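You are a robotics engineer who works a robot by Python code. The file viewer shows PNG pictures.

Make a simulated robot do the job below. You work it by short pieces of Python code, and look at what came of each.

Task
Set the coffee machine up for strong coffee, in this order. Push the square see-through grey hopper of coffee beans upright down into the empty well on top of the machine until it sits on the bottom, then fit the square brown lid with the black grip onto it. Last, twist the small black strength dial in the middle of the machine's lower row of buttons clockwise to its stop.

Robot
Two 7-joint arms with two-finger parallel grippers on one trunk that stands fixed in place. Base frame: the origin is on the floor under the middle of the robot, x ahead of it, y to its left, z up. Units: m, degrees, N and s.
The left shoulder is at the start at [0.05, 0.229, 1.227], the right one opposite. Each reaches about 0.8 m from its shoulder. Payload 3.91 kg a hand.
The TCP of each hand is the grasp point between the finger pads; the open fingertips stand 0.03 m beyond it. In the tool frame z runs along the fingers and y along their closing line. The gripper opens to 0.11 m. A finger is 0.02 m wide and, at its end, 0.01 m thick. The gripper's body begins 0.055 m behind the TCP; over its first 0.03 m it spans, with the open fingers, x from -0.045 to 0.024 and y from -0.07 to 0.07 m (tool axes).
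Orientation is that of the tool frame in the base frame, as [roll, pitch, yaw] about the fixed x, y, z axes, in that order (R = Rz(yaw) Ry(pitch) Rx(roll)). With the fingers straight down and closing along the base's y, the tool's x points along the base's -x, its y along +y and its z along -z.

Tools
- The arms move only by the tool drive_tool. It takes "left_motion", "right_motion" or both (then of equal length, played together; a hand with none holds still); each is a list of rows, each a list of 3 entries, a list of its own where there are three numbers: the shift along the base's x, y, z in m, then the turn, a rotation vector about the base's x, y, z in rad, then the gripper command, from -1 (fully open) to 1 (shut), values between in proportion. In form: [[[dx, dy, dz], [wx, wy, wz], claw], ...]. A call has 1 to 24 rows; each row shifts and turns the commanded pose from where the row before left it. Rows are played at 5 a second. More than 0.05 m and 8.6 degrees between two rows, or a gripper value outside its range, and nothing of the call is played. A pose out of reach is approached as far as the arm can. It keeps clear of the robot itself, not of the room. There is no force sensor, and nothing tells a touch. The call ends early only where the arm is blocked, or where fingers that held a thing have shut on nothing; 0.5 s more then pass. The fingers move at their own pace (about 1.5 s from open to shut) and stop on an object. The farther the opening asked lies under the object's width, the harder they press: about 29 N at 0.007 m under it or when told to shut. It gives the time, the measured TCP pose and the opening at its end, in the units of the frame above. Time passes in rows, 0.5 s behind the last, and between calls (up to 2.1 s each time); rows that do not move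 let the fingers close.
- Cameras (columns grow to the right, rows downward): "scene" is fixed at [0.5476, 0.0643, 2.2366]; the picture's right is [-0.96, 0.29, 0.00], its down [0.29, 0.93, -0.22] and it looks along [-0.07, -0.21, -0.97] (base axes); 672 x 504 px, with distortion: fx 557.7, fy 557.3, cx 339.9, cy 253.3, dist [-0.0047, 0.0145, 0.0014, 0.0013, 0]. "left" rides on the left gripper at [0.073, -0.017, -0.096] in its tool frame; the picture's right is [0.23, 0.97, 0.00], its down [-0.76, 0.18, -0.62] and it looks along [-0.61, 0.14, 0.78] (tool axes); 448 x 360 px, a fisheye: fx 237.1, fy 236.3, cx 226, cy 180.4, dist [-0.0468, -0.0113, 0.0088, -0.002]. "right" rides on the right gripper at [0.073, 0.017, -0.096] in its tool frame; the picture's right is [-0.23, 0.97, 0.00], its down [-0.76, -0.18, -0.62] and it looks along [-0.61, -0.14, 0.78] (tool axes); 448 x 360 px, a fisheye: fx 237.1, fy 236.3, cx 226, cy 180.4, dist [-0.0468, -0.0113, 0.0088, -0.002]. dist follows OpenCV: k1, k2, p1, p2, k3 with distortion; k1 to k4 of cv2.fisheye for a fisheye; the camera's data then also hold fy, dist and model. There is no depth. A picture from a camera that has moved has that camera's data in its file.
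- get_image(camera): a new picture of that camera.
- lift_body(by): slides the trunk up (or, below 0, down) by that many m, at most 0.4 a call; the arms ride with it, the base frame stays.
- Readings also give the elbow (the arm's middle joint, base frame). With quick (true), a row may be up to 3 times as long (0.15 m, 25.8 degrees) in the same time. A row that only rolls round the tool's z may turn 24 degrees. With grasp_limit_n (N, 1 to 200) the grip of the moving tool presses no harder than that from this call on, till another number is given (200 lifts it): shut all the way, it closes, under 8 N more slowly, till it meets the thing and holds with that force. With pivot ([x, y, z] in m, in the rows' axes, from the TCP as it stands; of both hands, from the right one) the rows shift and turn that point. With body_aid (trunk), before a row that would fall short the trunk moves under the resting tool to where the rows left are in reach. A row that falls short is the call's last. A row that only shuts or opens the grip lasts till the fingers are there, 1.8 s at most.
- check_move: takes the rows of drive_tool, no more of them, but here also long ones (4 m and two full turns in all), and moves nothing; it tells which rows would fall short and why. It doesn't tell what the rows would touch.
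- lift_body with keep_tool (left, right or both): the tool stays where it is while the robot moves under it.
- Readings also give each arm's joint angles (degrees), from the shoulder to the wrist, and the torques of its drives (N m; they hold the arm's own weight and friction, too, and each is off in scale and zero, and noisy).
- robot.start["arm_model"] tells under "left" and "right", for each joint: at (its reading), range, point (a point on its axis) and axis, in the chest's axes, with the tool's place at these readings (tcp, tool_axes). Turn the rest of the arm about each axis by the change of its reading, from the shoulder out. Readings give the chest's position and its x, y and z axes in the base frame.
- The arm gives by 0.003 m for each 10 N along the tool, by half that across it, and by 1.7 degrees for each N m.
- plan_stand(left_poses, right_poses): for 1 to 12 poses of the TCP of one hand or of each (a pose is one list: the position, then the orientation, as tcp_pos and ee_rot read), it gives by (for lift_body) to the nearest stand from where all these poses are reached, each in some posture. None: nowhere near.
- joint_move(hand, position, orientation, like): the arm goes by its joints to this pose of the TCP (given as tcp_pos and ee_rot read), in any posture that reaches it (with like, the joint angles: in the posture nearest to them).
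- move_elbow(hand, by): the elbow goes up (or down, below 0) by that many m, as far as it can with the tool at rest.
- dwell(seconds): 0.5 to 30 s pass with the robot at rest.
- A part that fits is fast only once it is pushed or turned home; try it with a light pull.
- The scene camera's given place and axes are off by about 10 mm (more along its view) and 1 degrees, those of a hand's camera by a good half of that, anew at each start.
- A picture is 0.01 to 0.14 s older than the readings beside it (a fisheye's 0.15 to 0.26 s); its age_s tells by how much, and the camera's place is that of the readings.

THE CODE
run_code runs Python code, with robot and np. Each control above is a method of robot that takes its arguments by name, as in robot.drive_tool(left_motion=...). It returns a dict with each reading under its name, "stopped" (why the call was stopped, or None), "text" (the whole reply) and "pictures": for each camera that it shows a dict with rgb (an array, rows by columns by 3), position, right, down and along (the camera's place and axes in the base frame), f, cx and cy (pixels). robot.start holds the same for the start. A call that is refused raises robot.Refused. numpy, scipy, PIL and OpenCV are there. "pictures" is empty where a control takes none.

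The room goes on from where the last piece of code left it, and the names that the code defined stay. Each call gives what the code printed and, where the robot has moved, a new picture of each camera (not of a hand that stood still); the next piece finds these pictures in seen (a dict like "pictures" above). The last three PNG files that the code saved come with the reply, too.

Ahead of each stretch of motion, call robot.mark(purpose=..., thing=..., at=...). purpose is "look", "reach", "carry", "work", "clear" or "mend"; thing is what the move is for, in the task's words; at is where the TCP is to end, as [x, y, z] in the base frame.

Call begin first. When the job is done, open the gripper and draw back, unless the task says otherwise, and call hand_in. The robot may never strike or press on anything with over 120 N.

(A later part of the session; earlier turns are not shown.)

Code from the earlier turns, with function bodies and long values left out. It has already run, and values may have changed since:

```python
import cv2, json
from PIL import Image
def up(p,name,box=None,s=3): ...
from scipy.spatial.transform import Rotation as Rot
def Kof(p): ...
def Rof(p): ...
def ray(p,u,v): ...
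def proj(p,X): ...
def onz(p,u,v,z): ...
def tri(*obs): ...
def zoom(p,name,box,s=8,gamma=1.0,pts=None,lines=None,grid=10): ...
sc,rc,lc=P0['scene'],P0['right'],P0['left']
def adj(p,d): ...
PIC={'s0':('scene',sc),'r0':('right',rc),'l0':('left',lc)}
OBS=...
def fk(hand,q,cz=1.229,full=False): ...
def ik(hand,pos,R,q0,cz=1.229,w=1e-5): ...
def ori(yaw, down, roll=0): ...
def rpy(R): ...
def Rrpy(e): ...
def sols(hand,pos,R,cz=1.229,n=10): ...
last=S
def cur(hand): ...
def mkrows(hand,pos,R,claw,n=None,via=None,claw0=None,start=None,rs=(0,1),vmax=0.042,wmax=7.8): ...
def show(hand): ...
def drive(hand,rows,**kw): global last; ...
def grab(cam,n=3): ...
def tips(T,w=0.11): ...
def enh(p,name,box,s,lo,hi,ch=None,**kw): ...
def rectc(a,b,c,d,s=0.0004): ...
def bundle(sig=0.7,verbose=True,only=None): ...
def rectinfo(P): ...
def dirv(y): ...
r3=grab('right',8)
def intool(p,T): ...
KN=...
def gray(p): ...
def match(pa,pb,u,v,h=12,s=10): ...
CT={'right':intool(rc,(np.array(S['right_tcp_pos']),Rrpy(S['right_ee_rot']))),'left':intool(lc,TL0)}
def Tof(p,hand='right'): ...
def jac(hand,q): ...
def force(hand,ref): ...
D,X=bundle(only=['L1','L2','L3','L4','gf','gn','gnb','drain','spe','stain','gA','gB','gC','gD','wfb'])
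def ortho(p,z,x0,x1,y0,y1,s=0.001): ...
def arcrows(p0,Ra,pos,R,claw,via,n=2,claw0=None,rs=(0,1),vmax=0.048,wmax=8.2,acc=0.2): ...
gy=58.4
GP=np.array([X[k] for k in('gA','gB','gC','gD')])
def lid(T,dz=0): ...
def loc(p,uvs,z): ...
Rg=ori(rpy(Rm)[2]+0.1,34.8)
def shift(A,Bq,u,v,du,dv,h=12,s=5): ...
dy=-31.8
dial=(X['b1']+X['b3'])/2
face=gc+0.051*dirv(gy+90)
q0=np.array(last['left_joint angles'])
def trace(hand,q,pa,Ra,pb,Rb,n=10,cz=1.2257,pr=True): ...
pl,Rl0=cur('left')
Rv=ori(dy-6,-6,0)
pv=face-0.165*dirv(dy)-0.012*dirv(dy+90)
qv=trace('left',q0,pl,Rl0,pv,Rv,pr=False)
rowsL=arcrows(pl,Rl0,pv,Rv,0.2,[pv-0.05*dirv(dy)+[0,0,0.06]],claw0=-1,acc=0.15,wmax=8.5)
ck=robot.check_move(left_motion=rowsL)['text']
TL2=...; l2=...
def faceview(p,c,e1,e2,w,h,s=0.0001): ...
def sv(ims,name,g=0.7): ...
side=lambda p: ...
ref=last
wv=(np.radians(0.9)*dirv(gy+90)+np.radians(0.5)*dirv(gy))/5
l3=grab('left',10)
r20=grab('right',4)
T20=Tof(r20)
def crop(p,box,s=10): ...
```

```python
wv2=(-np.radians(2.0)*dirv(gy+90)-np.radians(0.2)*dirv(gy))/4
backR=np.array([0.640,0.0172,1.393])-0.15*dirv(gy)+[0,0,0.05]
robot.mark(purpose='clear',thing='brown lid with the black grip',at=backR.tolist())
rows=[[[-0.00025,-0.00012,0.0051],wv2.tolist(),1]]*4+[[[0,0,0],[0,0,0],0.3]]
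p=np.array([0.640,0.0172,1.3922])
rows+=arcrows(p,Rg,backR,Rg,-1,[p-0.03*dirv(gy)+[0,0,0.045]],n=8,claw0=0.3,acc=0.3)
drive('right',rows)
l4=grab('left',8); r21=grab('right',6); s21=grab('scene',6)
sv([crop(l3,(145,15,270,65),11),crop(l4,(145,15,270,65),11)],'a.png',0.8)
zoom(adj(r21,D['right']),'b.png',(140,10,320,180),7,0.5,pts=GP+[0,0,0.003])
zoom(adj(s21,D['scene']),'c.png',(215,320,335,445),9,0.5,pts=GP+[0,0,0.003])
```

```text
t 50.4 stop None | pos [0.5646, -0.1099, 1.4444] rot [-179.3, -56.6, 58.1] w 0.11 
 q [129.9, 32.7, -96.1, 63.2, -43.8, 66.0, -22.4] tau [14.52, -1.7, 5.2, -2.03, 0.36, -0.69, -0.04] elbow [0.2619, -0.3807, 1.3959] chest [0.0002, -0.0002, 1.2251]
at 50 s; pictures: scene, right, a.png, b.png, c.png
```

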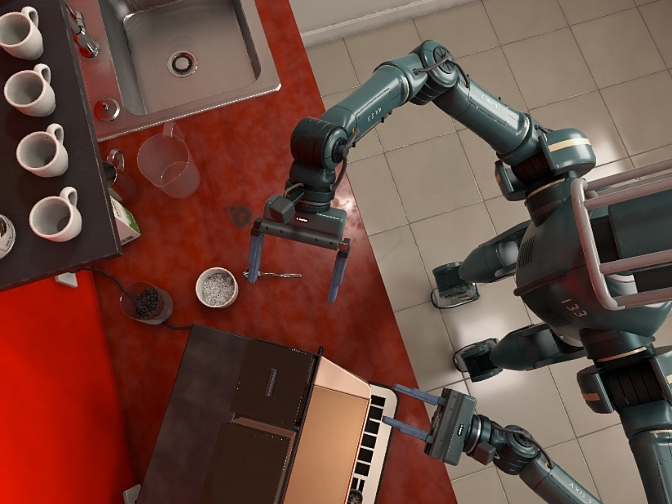

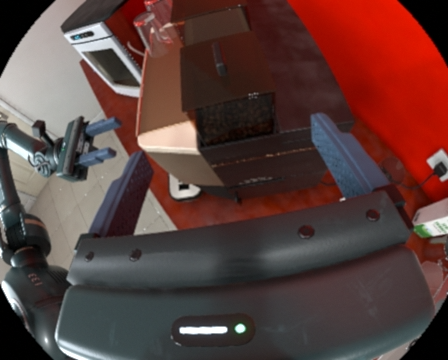

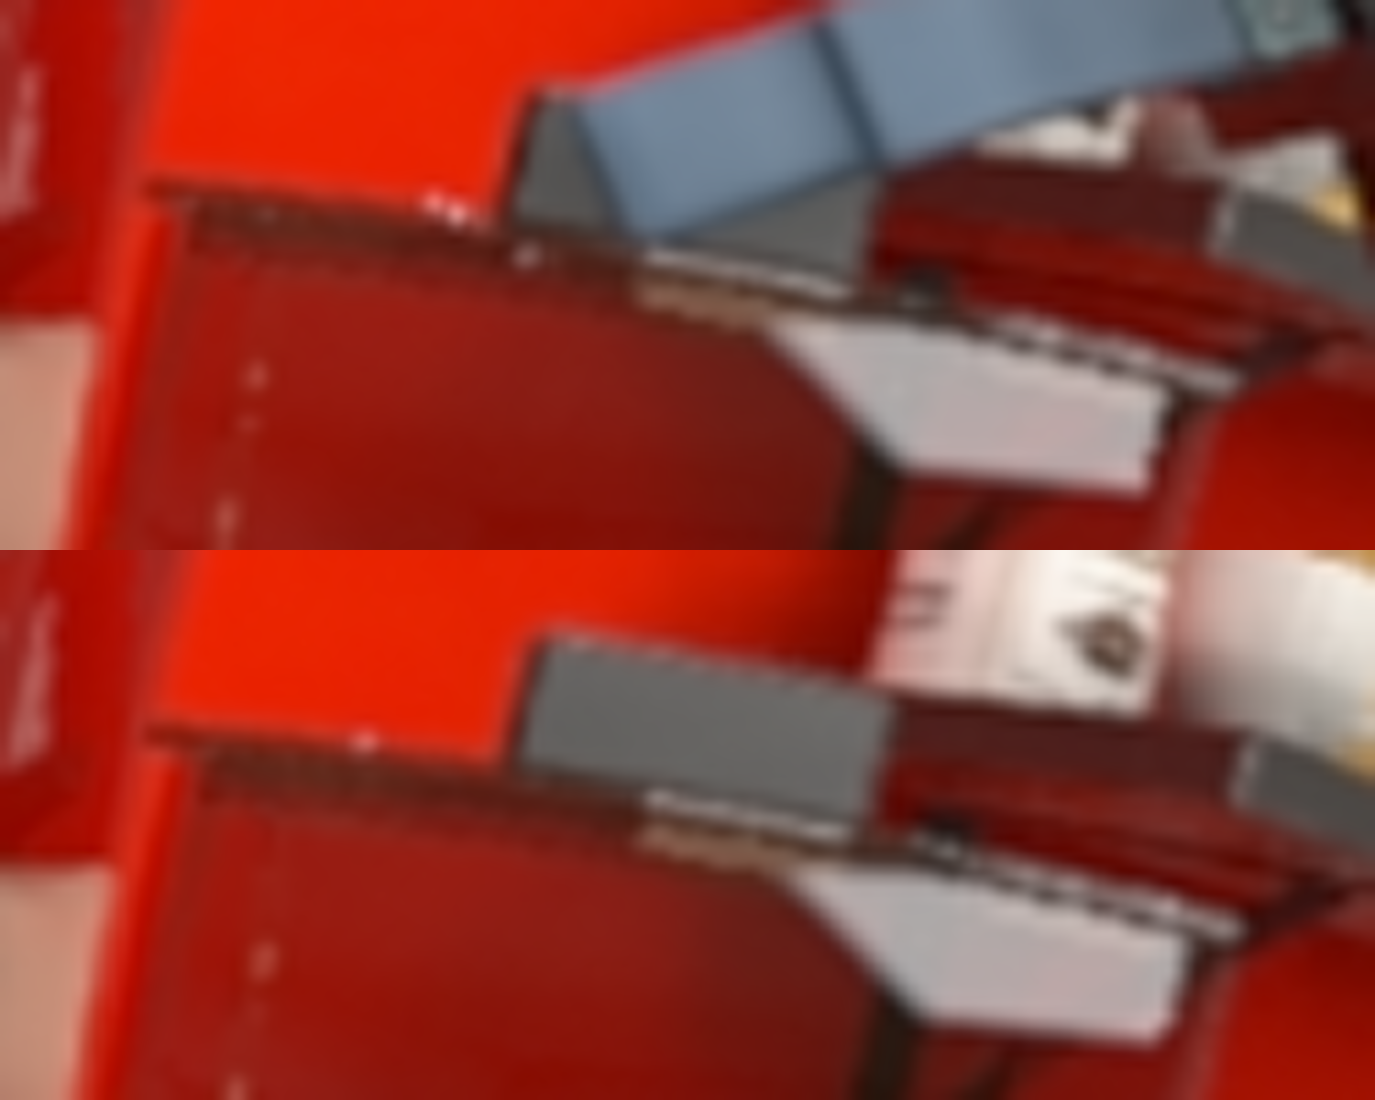

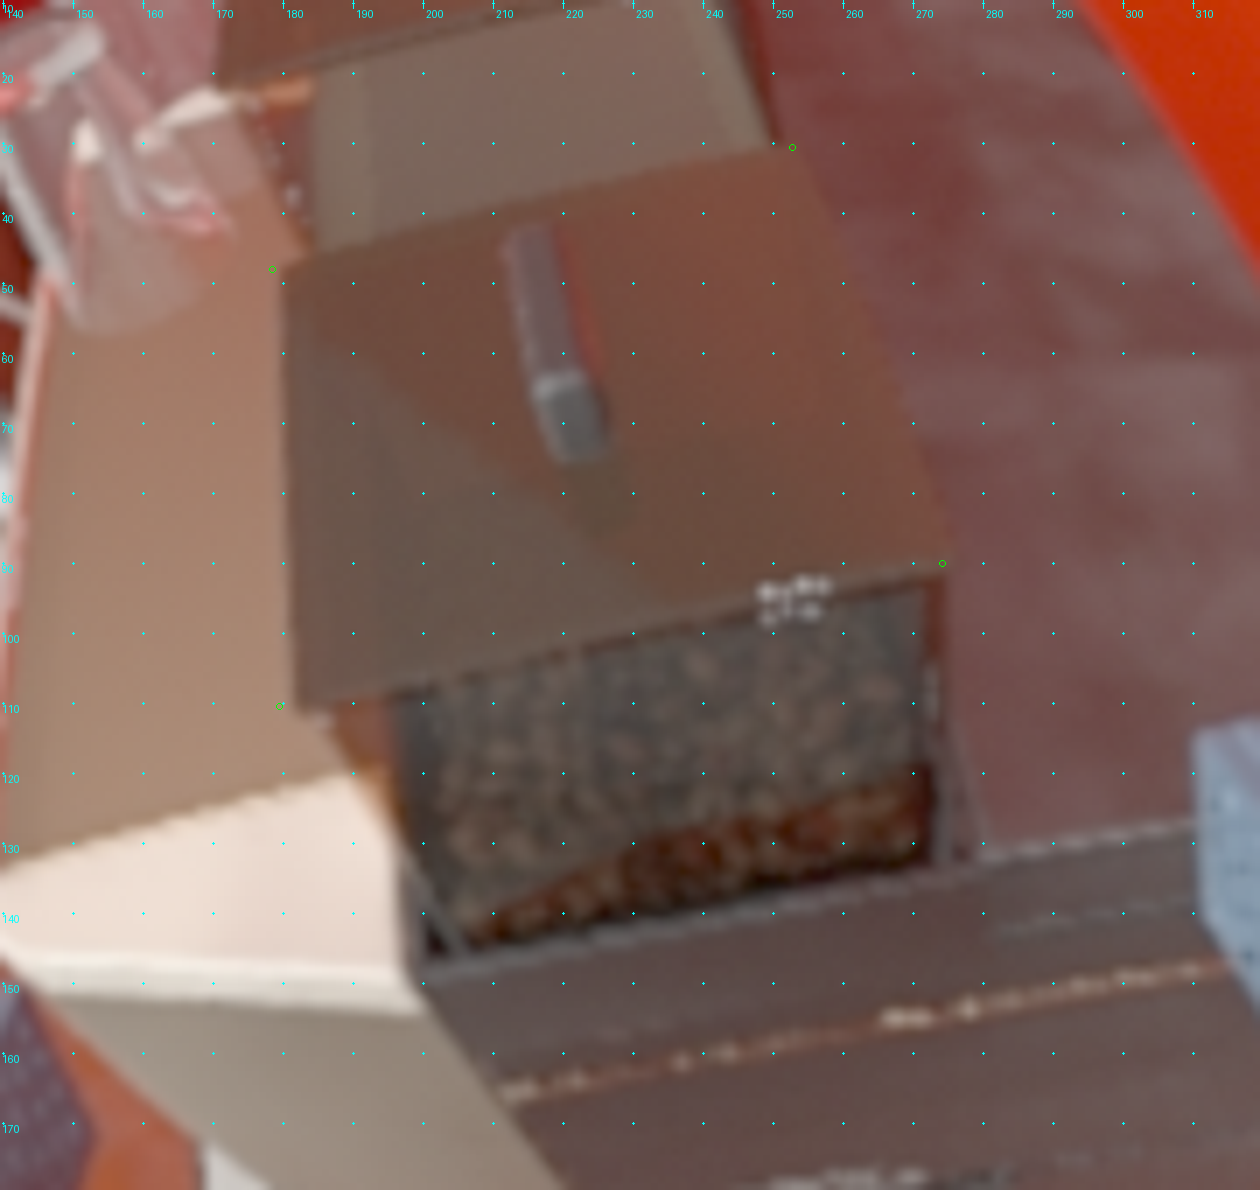

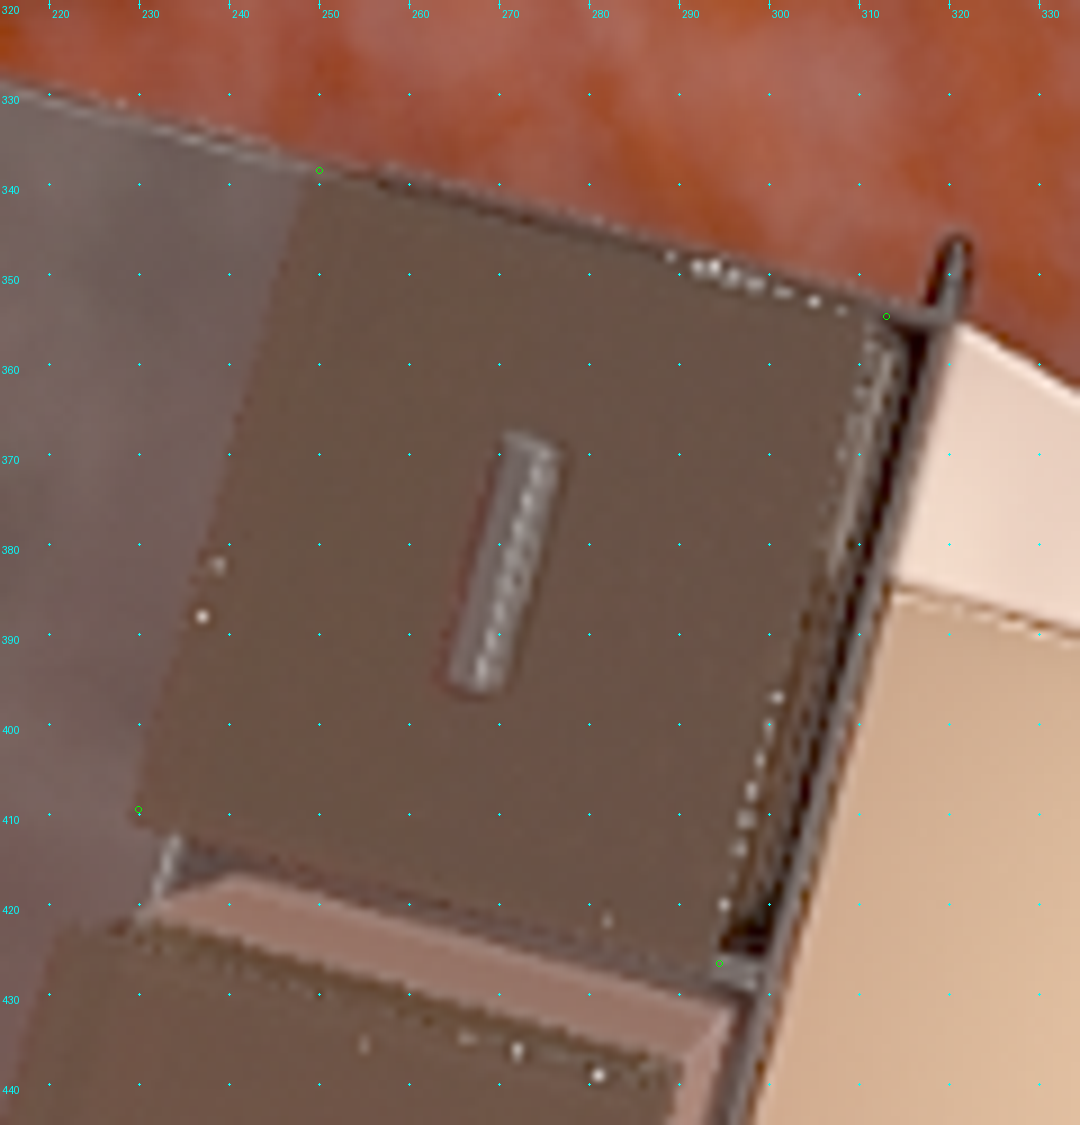

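```python
TL4=Tof(l4,'left'); print(TL4[0],cur('left')[0],rpy(TL4[1]),last['left_joint angles'])
pdp=dial-0.082*dirv(dy); Rd=ori(dy,0,-160)
rowsL=arcrows(TL4[0],TL4[1],pdp,Rd,0.2,[(TL4[0]+pdp)/2-0.015*dirv(dy)],acc=0.15,wmax=8.5)
print(np.degrees(np.sum([r[1] for r in rowsL],0))@dirv(dy))
ck=robot.check_move(left_motion=rowsL)['text']; print(len(rowsL),ck)
if 'every row is in reach' in ck:
    robot.mark(purpose='reach',thing='strength dial',at=pdp.tolist())
    drive('left',rowsL)
    l5=grab('left',10); TL5=Tof(l5,'left'); print(TL5[0],pdp)
    zoom(adj(l5,D['left']),'a.png',(0,0,448,360),3,0.8,grid=20,pts=[X[k] for k in('b1','b3','b4','b5','b6','dial','pan','disp')]+list(tips(TL5,last['left_grip_width'])))
```

```text
[0.4595 0.1339 1.3003] [0.4607 0.1326 1.2999] [  1.2194 -83.7977 141.0934] [148.0, 59.9, -142.2, 135.8, -24.0, -32.0, -44.4]
-159.14893298862063
23 every row is in reach
t 55.3 stop None | pos [0.4621, 0.1848, 1.1292] rot [89.5, 69.9, 57.7] w 0.0428 
 q [83.2, 76.1, -105.4, 134.0, -41.9, -31.7, 98.6] tau [6.86, 1.24, 6.26, 1.62, -0.4, -0.34, 0.04] elbow [0.1408, 0.5246, 1.2066] chest [0.0002, -0.0002, 1.225]
[0.4633 0.1839 1.1287] [0.4623 0.1852 1.1291]
at 55 s; pictures: scene, left, a.png
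```

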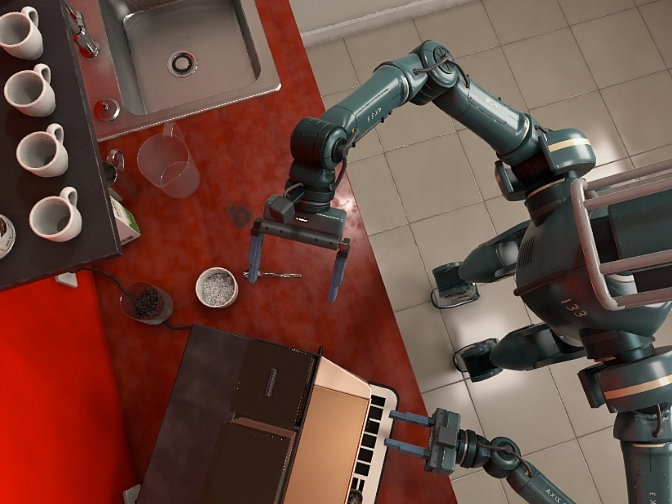

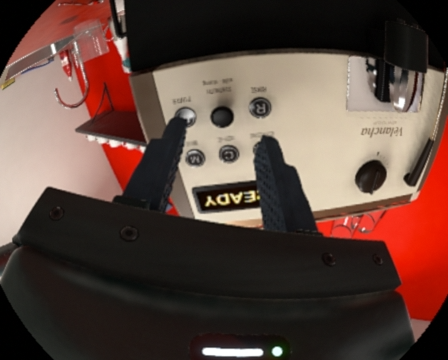

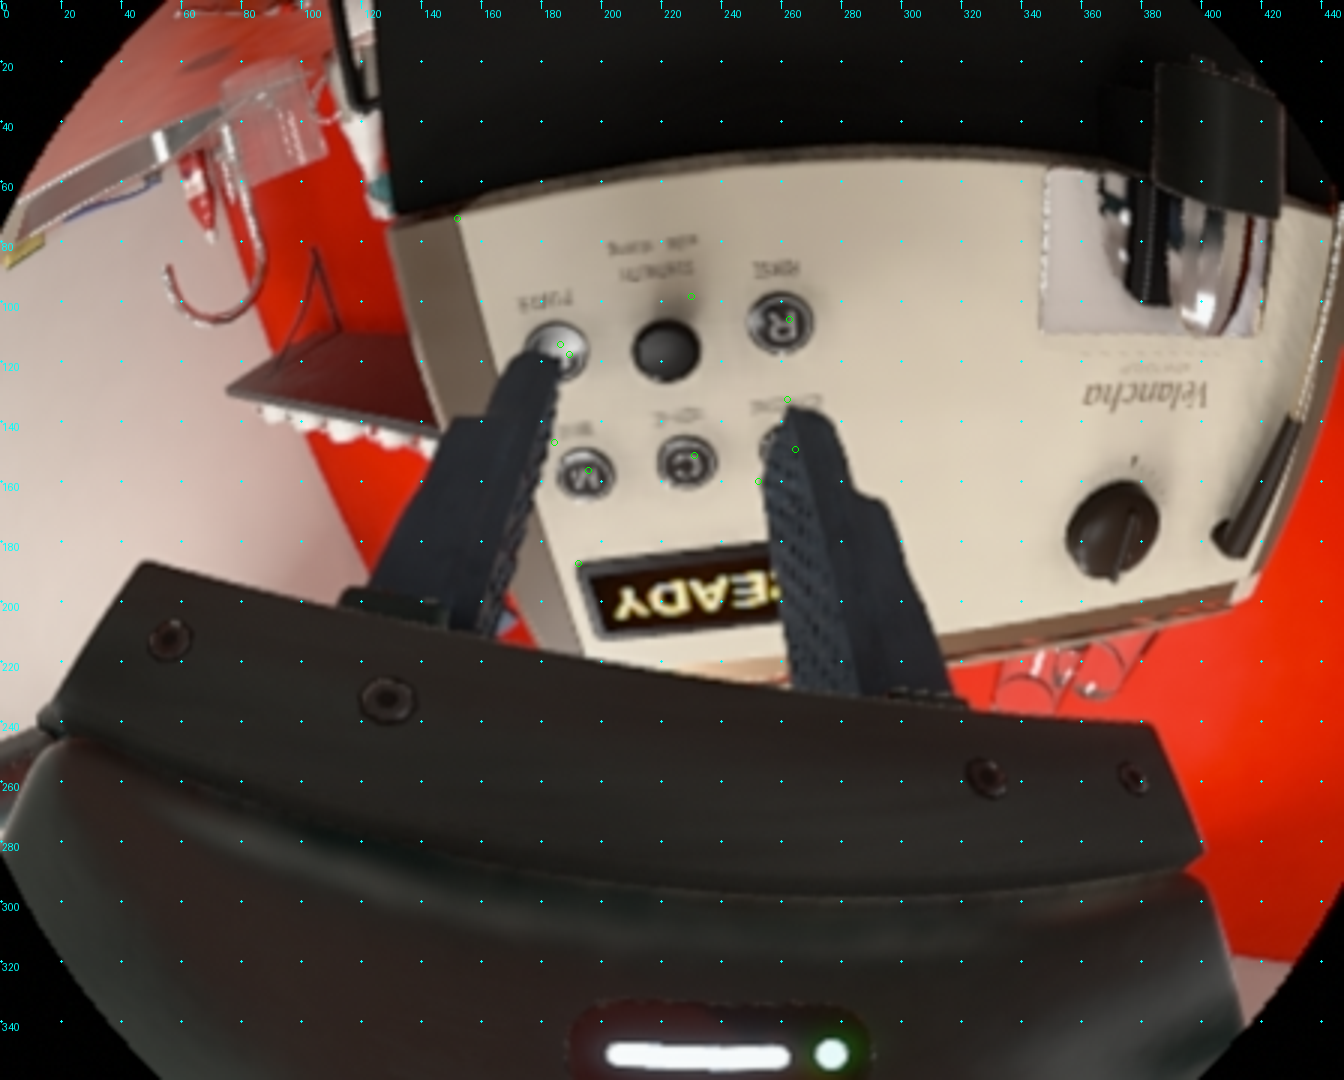

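```python
zoom(l5,'a.png',(165,70,285,175),11,0.55)
zoom(l5,'b.png',(205,98,240,133),30,0.45)
zoom(rc,'c.png',(358,122,408,168),22,0.7)
```

```text
at 55 s; pictures: a.png, b.png, c.png
```

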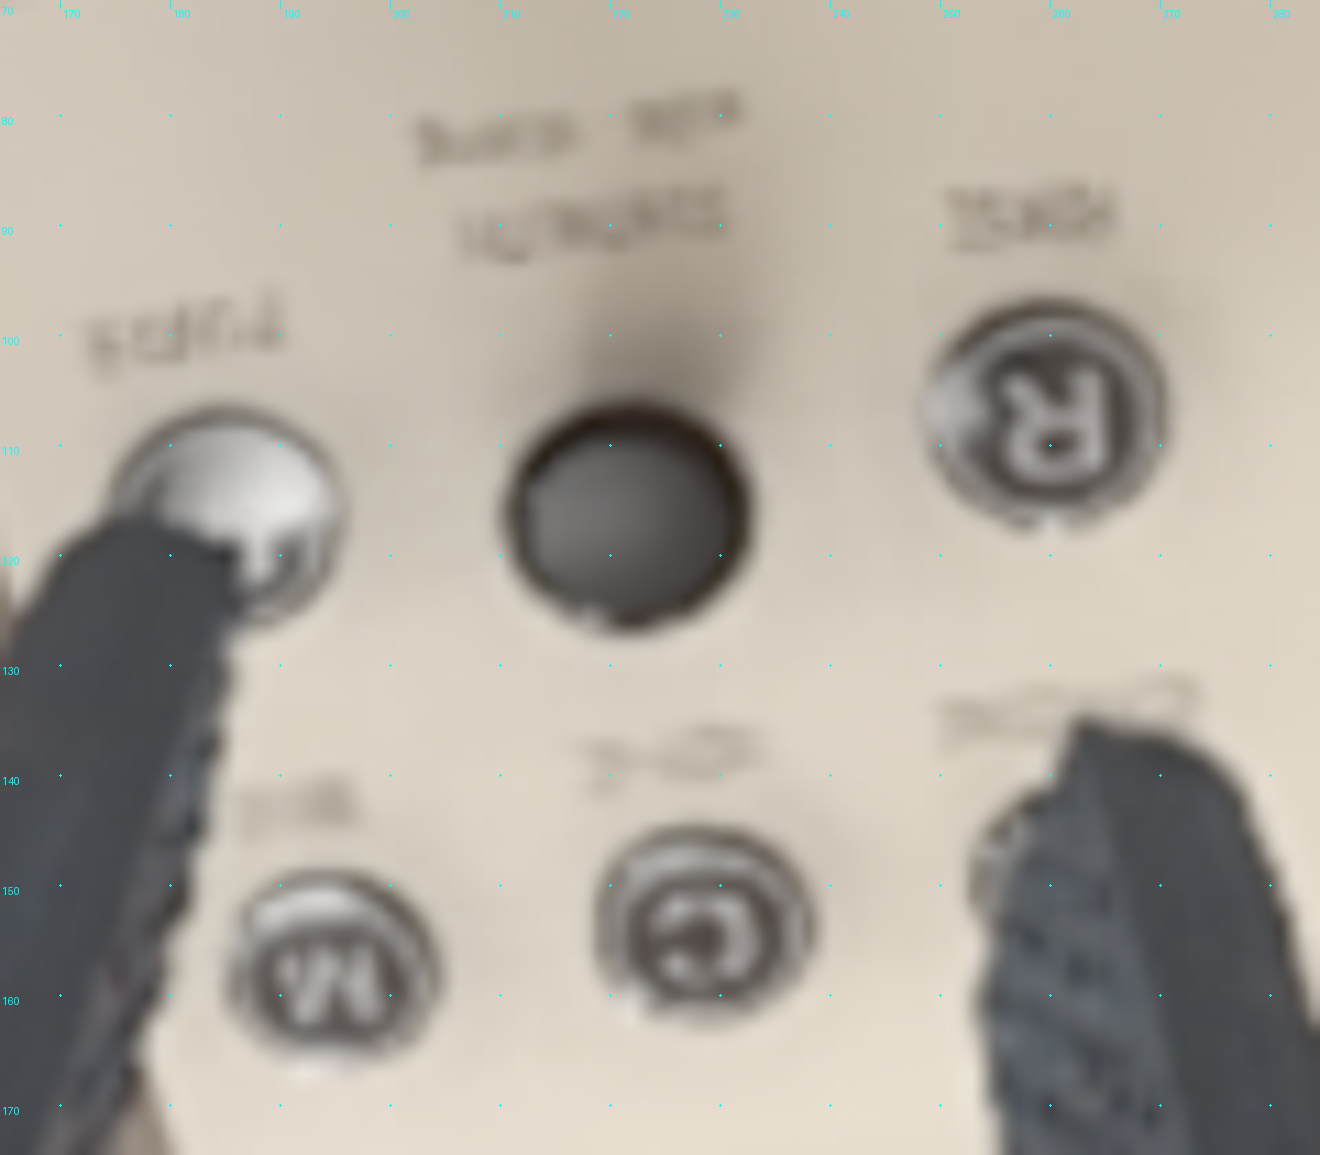

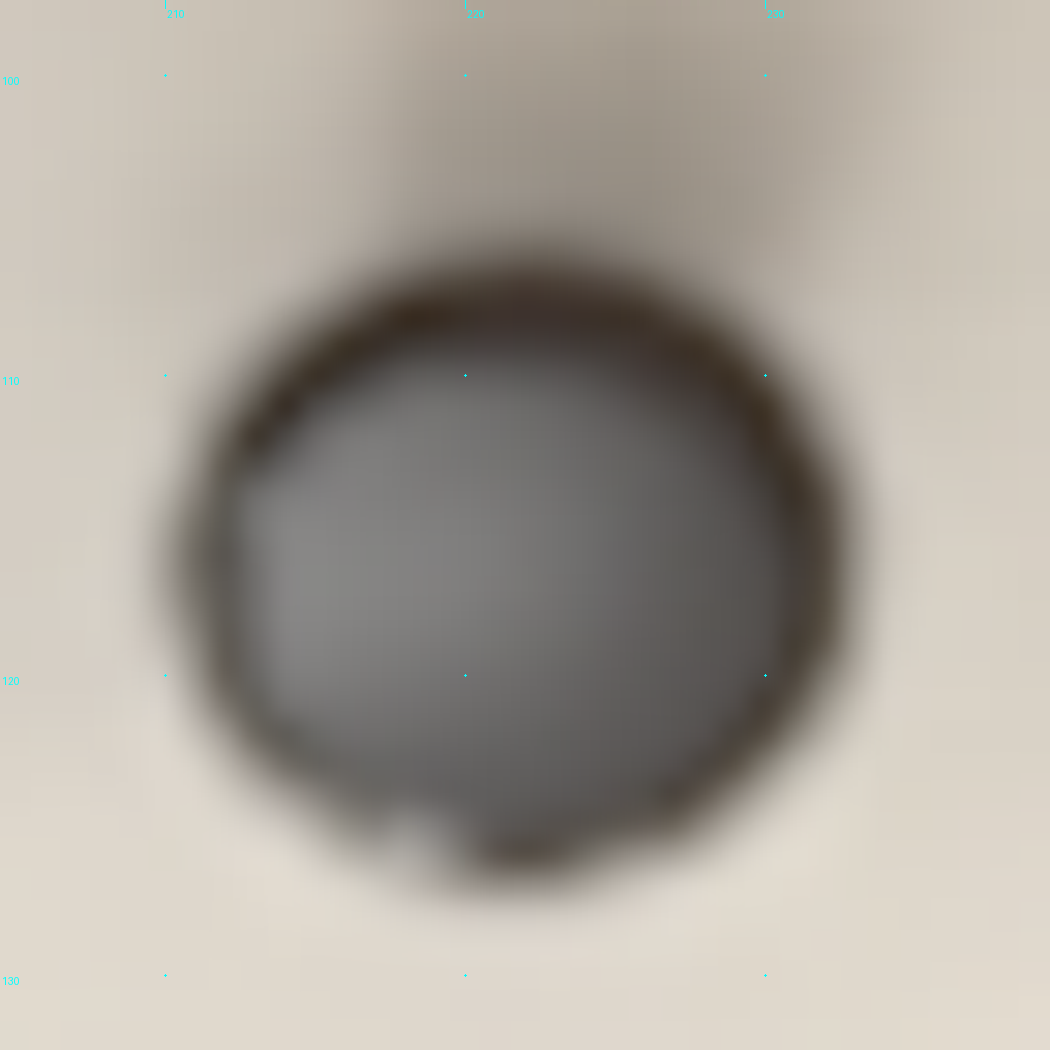

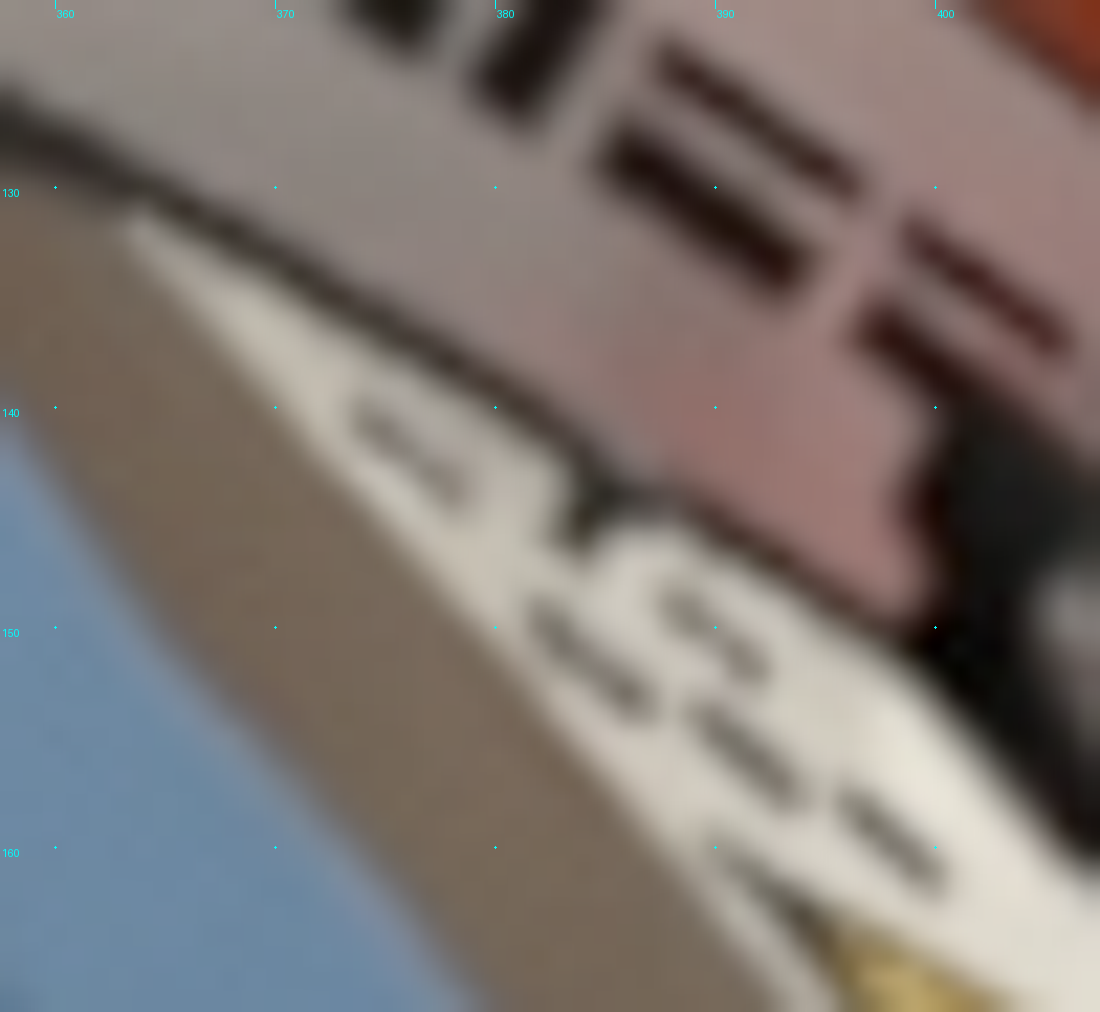

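```python
PIC['l5']=('left',l5); PIC['tl']=('left',intool(l5,TL5)); PIC['tr']=('right',intool(r3,Tof(r3)))
for n,uv in dict(b1=(185.2,116.6),b3=(259.6,107),b4=(194.7,157.5),b5=(228.5,153.4),pan=(151.5,72),disp=(192,187.5)).items(): OBS[n].append(('l5',*uv))
OBS['dial']=[('l5',221.6,116.4),('l0',229.7,182.4),('r0',385.3,143.5)]
OBS['scr1'].append(('tl',377.5,259)); OBS['scr4'].append(('tl',56.5,212.7)); OBS['led'].append(('tl',276.8,351))
KN=[k for k in KN if not(k[0]=='l0' and k[2]==(132.5,137))]
tt=tips(TL5,0.0428+0.0015); KN+=[('l5',tt[0],(186.3,119.3)),('l5',tt[2],(262.5,134.3))]
D,X=bundle(only=['b1','b3','b4','b5','b6','pan','disp','dial','scr1','scr4','led','topc'])
BD=np.c_[dirv(dy),dirv(dy+90),[0,0,1]]
for n in ['b1','b3','b4','b5','b6','pan','disp','dial','topc']: print(n,(X[n]-TL5[0])@BD)
a5=adj(l5,D['left'])
def onplane(p,u,v,c,n):
    o,d=ray(p,u,v); return o+d*((c-o)@n)/(d@n)
print('diam',np.linalg.norm(onplane(a5,210.2,116.3,X['dial'],dirv(dy))-onplane(a5,233,116.3,X['dial'],dirv(dy))))
print('panel hits',[(onplane(a5,*uv,X['b5'],dirv(dy))-TL5[0])@BD for uv in [(151.5,72),(250,53.5),(350,55.3)]])
```

```text
scene [-0.0005 -0.0055 -0.0034 -0.001  -0.0007  0.0077]
right [-0.0012  0.0015 -0.0032 -0.0126  0.0079  0.01  ]
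left [ 0.0022  0.0038  0.0074  0.0028 -0.0008 -0.0021]
topc [0.5124 0.1028 1.2787] sd [0.0009 0.0012 0.0015] [('s0', [0.2, -0.0]), ('r0', [0.8, 0.3]), ('r3', [0.5, 0.3])]
dial [0.5223 0.1462 1.1303] sd [0.0011 0.0009 0.0008] [('l5', [0.1, 0.1]), ('l0', [-0.4, 0.0]), ('r0', [-0.1, -0.4])]
disp [0.5107 0.1077 1.204 ] sd [0.0008 0.001  0.001 ] [('l0', [0.1, 0.3]), ('r0', [-0.1, -0.2]), ('l5', [-0.1, -0.0])]
pan [0.5059 0.0992 1.0888] sd [0.001  0.0011 0.0006] [('l0', [0.1, 0.0]), ('r0', [-0.1, 0.1]), ('l5', [-0.0, 0.0])]
b1 [0.5148 0.1162 1.1302] sd [0.0009 0.001  0.0007] [('l0', [0.1, -0.1]), ('r0', [0.2, 0.1]), ('l5', [-0.1, -0.2])]
b3 [0.5469 0.1658 1.1298] sd [0.0012 0.0008 0.0007] [('l0', [-0.4, -0.5]), ('r0', [-0.2, 0.3]), ('l5', [0.2, 0.3])]
b4 [0.5154 0.1161 1.1701] sd [0.0008 0.001  0.0009] [('l0', [0.1, 0.0]), ('r0', [-0.1, -0.0]), ('l5', [-0.0, -0.0])]
b5 [0.5317 0.1411 1.17  ] sd [0.001  0.0009 0.0009] [('l0', [-0.3, -0.1]), ('r0', [-0.0, -0.1]), ('l5', [0.1, 0.1])]
b6 [0.5471 0.1669 1.1701] sd [0.0019 0.0015 0.0013] [('l0', [-0.0, -0.2]), ('r0', [0.2, 0.2])]
led [ 0.0229  0.0072 -0.0861] sd [0.0007 0.0003 0.0004] [('tr', [0.0, 0.2]), ('ts1', [0.5, 0.7]), ('ts2', [0.0, 0.2]), ('ts3', [0.1, -0.7]), ('tl', [0.0, -0.2])]
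scr1 [ 0.0219  0.0469 -0.0621] sd [0.0008 0.0007 0.0006] [('tr', [-0.1, -0.1]), ('ts1', [0.3, 0.4]), ('ts2', [-0.4, 0.2]), ('ts3', [-0.1, -0.3]), ('tl', [0.1, 0.2])]
scr4 [ 0.0221 -0.0455 -0.0619] sd [0.0008 0.0007 0.0007] [('tr', [-0.4, -0.3]), ('ts1', [0.3, 0.5]), ('ts2', [0.3, 0.2]), ('ts3', [-0.0, 0.0]), ('tl', [0.2, 0.4])]
[('r1', [0.6, -0.6]), ('r1', [1.3, 0.2]), ('r1', [0.3, 0.1]), ('r1', [-0.2, -0.4]), ('l0', [-1.0, -0.1]), ('l0', [-0.4, -0.2]), ('l0', [-0.8, 1.5]), ('s1', [0.1, -0.1]), ('s1', [0.1, 0.1]), ('s2', [0.0, -0.2]), ('s2', [0.4, -0.4]), ('s3', [-0.1, -0.9]), ('l5', [0.9, -1.4]), ('l5', [-0.1, -0.8])]
b1 [ 0.0795 -0.0304  0.0016]
b3 [0.0806 0.0286 0.0012]
b4 [ 0.08   -0.0302  0.0415]
b5 [ 0.0806 -0.0004  0.0413]
b6 [0.0802 0.0297 0.0414]
pan [ 0.0809 -0.0496 -0.0398]
disp [ 0.0804 -0.0398  0.0753]
dial [ 0.07   -0.001   0.0017]
topc [ 0.0845 -0.0431  0.15  ]
diam 0.01686320648816829
panel hits [array([ 0.0806, -0.0494, -0.0399]), array([ 0.0806,  0.0247, -0.0428]), array([ 0.0806,  0.105 , -0.0427])]
at 55 s; pictures: none, as the robot has not moved
```

```python
tgt=TL5[0]+BD@np.array([0.0448,-0.0009,0.0016])
Rm=Rot.from_matrix([TL5[1],cur('left')[1]]).mean().as_matrix()
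rowsL=arcrows(TL5[0],Rm,tgt,Rd,0.45,[tgt-0.025*dirv(dy)],n=6,claw0=0.3,acc=0.35)
ck=robot.check_move(left_motion=rowsL+[[[0,0,0],(np.radians(20)*dirv(dy)).tolist(),0.45]]*12)['text']; print(ck)
robot.mark(purpose='reach',thing='strength dial',at=tgt.tolist())
drive('left',rowsL)
l6=grab('left',10); TL6=Tof(l6,'left'); print((TL6[0]-tgt)@BD,(cur('left')[0]-tgt)@BD,TL6[1][:,2]@BD)
zoom(adj(l6,D['left']),'a.png',(165,85,285,200),10,0.5,pts=[X[k] for k in('b1','b3','b4','b5','b6','dial')]+list(tips(TL6,last['left_grip_width'])),lines=[[TL6[0]+TL6[1][:,2]*0.022,TL6[0]+TL6[1][:,2]*0.028]])
```

```text
every row is in reach
t 56.8 stop None | pos [0.5022, 0.1593, 1.1299] rot [89.5, 69.9, 58.0] w 0.0303 
 q [84.0, 66.8, -103.8, 127.5, -35.7, -34.0, 95.5] tau [8.42, 0.52, 6.6, 1.5, -0.32, -0.48, -0.03] elbow [0.1852, 0.5055, 1.2061] chest [0.0002, -0.0002, 1.225]
[ 0.0017 -0.0001  0.001 ] [ 0.0012  0.0005 -0.0004] [1.     0.0063 0.0054]
at 57 s; pictures: scene, left, a.png
```

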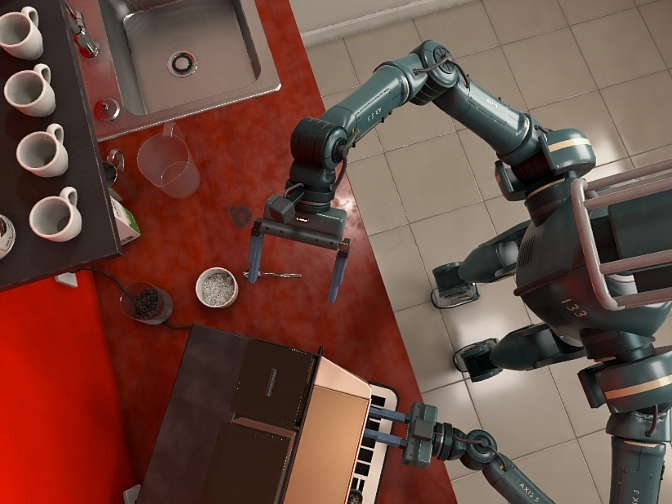

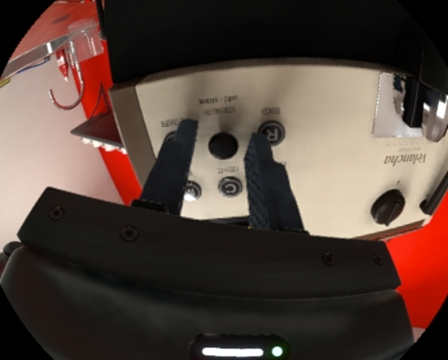

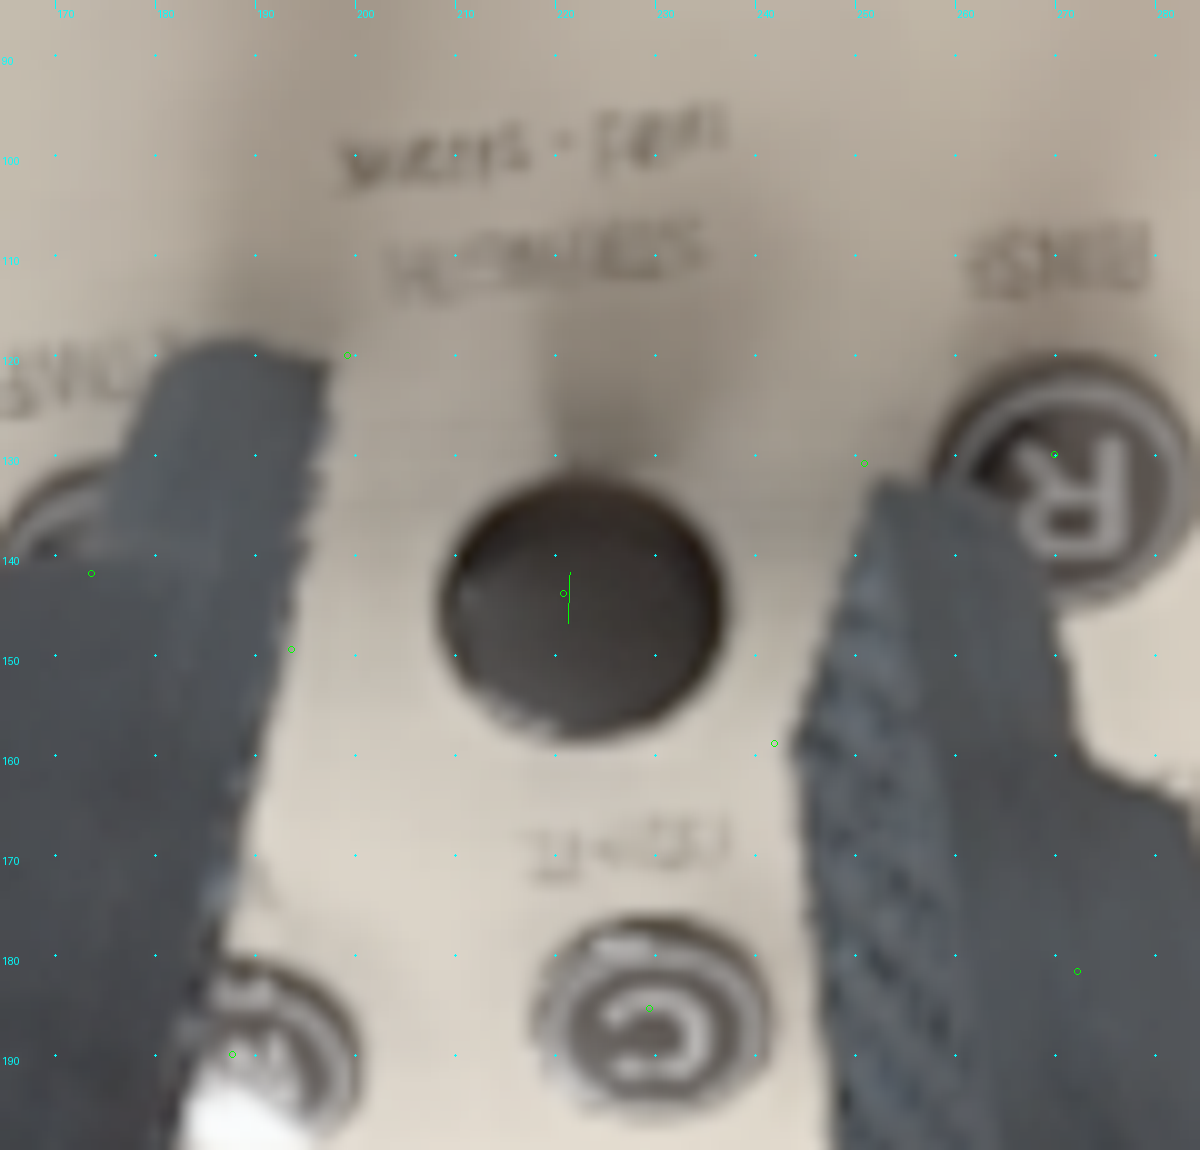

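```python
ax=dirv(dy); ref=last
robot.mark(purpose='work',thing='strength dial',at=tgt.tolist())
corr=0.0007*TL6[1][:,1]-0.0003*ax
drive('left',[[corr.tolist(),[0,0,0],0.55],[[0,0,0],[0,0,0],1]],grasp_limit_n=16)
print(force('left',ref))
def rollnow():
    R=ori(dy,0,0).T@cur('left')[1]; return np.degrees(np.arctan2(R[1,0],R[0,0]))
print('roll',rollnow())
def turn(degs):
    drive('left',[[[0,0,0],(np.radians(a)*ax).tolist(),1] for a in degs]); print('roll',round(rollnow(),1),'F',force('left',ref),'off',(cur('left')[0]-tgt)@BD)
if 0.012<last['left_grip_width']<0.02:
    turn([4,8,8,8,8,8,4])
l7=grab('left',6); zoom(l7,'a.png',(165,85,285,200),8,0.5)
```

```text
t 58.4 stop None | pos [0.502, 0.1602, 1.1301] rot [90.7, 70.0, 59.4] w 0.0179 
 q [84.4, 67.0, -104.0, 127.5, -34.5, -33.7, 94.8] tau [9.31, 0.76, 6.26, 1.67, -0.37, -0.23, 0.0] elbow [0.189, 0.5081, 1.2046] chest [0.0001, -0.0002, 1.225]
[ 1.049  -0.608  -0.7815]
roll -160.00403870964107
t 60.0 stop None | pos [0.5026, 0.1606, 1.131] rot [89.5, 22.3, 58.5] w 0.0176 
 q [93.2, 65.8, -114.5, 127.3, -39.3, -36.2, 54.1] tau [8.13, -1.63, 4.68, 2.27, -0.35, 0.21, -0.02] elbow [0.194, 0.5043, 1.2251] chest [0.0002, -0.0002, 1.2255]
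roll -112.3 F [-1.6567  4.7496  2.9845] off [0.0009 0.0018 0.0007]
at 60 s; pictures: scene, left, a.png
```

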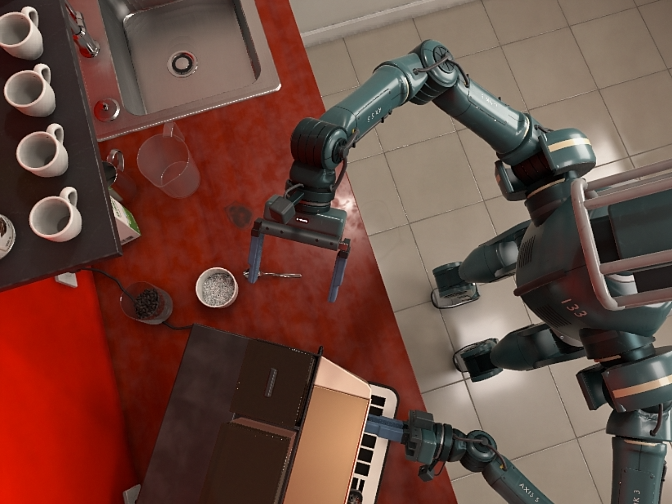

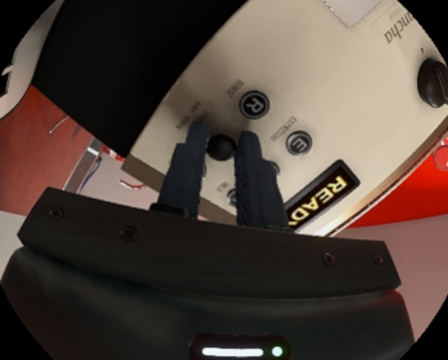

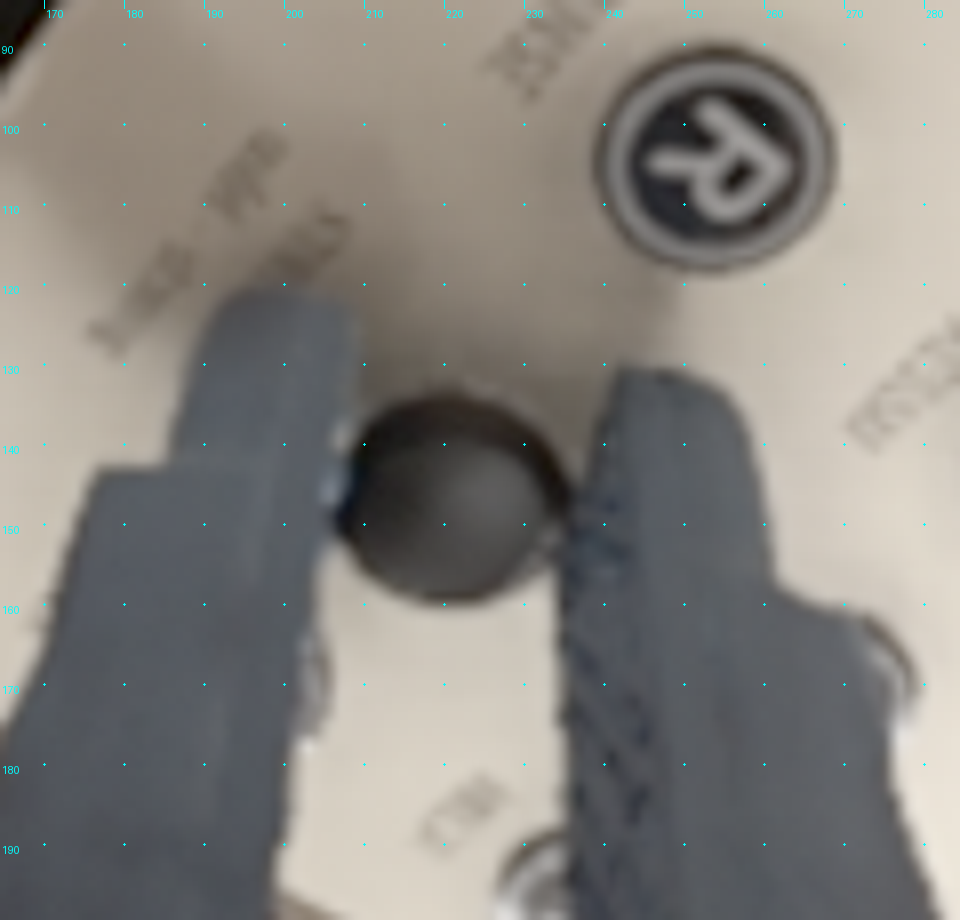

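```python
def turn(degs):
    F=force('left',ref); c=0.00012*(F-(F@ax)*ax); c=c*min(1,0.0008/max(np.linalg.norm(c),1e-9))/len(degs)
    drive('left',[[c.tolist(),(np.radians(a)*ax).tolist(),1] for a in degs]); print('roll',round(rollnow(),1),'F',force('left',ref),'off',(cur('left')[0]-tgt)@BD)
LP=[l7]
for i in range(3):
    turn([6,11,11,11,6]); LP.append(grab('left',2))
    if last['stopped'] or abs(last['left_joint torques'][6])>0.13 or last['left_grip_width']<0.015 or np.linalg.norm(force('left',ref))>14: break
sv([np.hstack([crop(p,(195,115,250,175),6) for p in LP])],'a.png',0.45)
```

```text
t 61.4 stop None | pos [0.5005, 0.1605, 1.1324] rot [89.6, -23.1, 58.6] w 0.0177 
 q [100.0, 64.3, -122.3, 127.4, -41.3, -38.0, 13.2] tau [7.36, -0.89, 5.16, 1.54, -0.45, -0.11, -0.05] elbow [0.1986, 0.4985, 1.242] chest [0.0002, -0.0003, 1.2259]
roll -66.9 F [-2.4486  3.323   3.417 ] off [-0.0008  0.0006  0.0021]
t 63.0 stop None | pos [0.5011, 0.16, 1.1312] rot [89.6, -68.0, 58.3] w 0.0176 
 q [102.1, 64.0, -124.6, 127.4, -41.7, -38.0, -30.5] tau [9.29, -0.45, 6.0, 0.04, -0.35, -0.84, -0.01] elbow [0.1988, 0.5025, 1.2436] chest [-0.0006, -0.0009, 1.2245]
roll -22.0 F [-6.7637  2.8033  1.1154] off [-0.0001  0.0005  0.0009]
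t 64.3 stop None | pos [0.4998, 0.1601, 1.1304] rot [-90.7, -67.1, -121.4] w 0.0175 
 q [102.9, 64.1, -125.3, 127.3, -41.5, -37.7, -75.3] tau [9.54, -1.9, 5.97, 1.03, -0.43, -0.7, -0.14] elbow [0.2007, 0.5024, 1.2465] chest [-0.0006, -0.0008, 1.2249]
roll 22.9 F [-6.9611  5.9828  1.1516] off [-0.0012 -0.0001  0.0001]
at 64 s; pictures: scene, left, a.png
```

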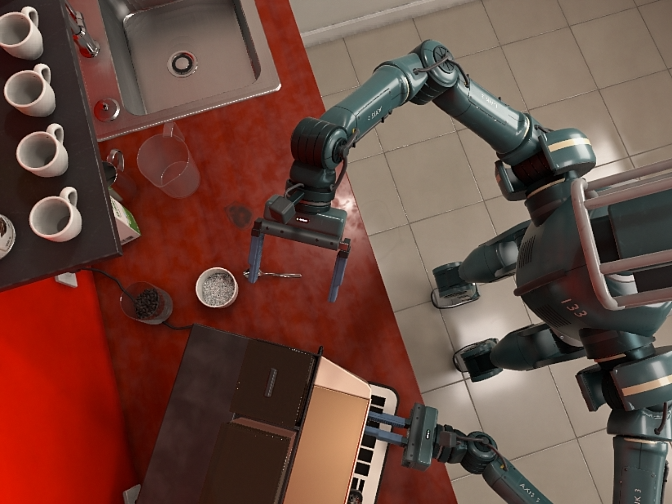

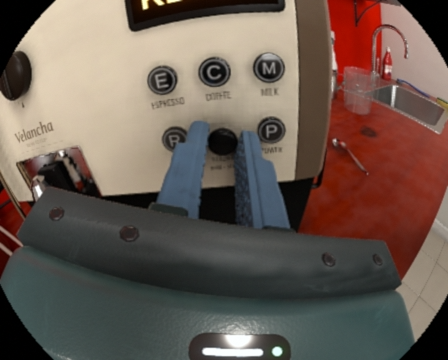

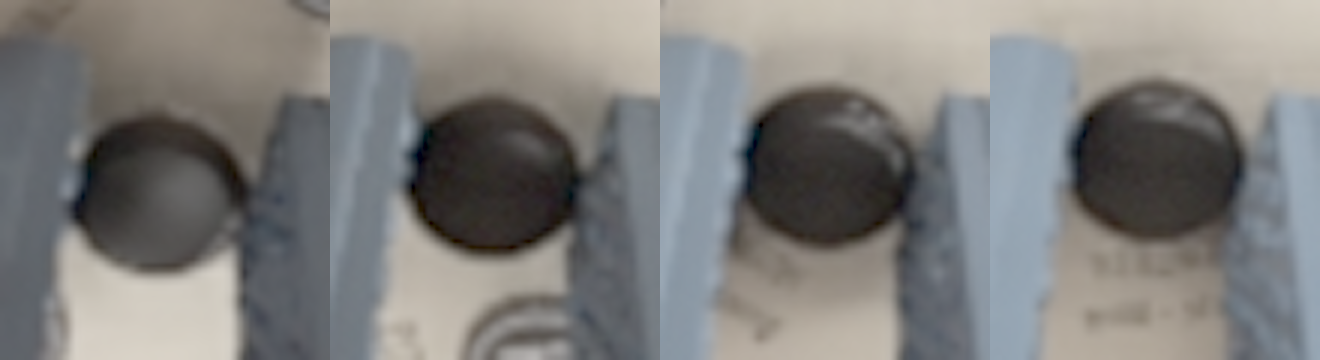

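```python
ts=[robot.dwell(seconds=0.5)['left_joint torques'] for i in range(3)]; print(np.array(ts))
l8=grab('left',8); TL8=Tof(l8,'left')
zoom(adj(l8,D['left']),'a.png',(135,40,305,190),8,0.6,pts=[X[k] for k in('b1','b3','b4','b5','b6','dial')])
```

```text
[[ 8.79 -1.14  6.15  0.99 -0.43 -0.52 -0.02]
 [ 9.17 -1.42  6.41  0.97 -0.39 -0.5  -0.02]
 [ 9.15 -1.5   6.27  0.84 -0.41 -0.5   0.01]]
at 66 s; pictures: scene, a.png
```

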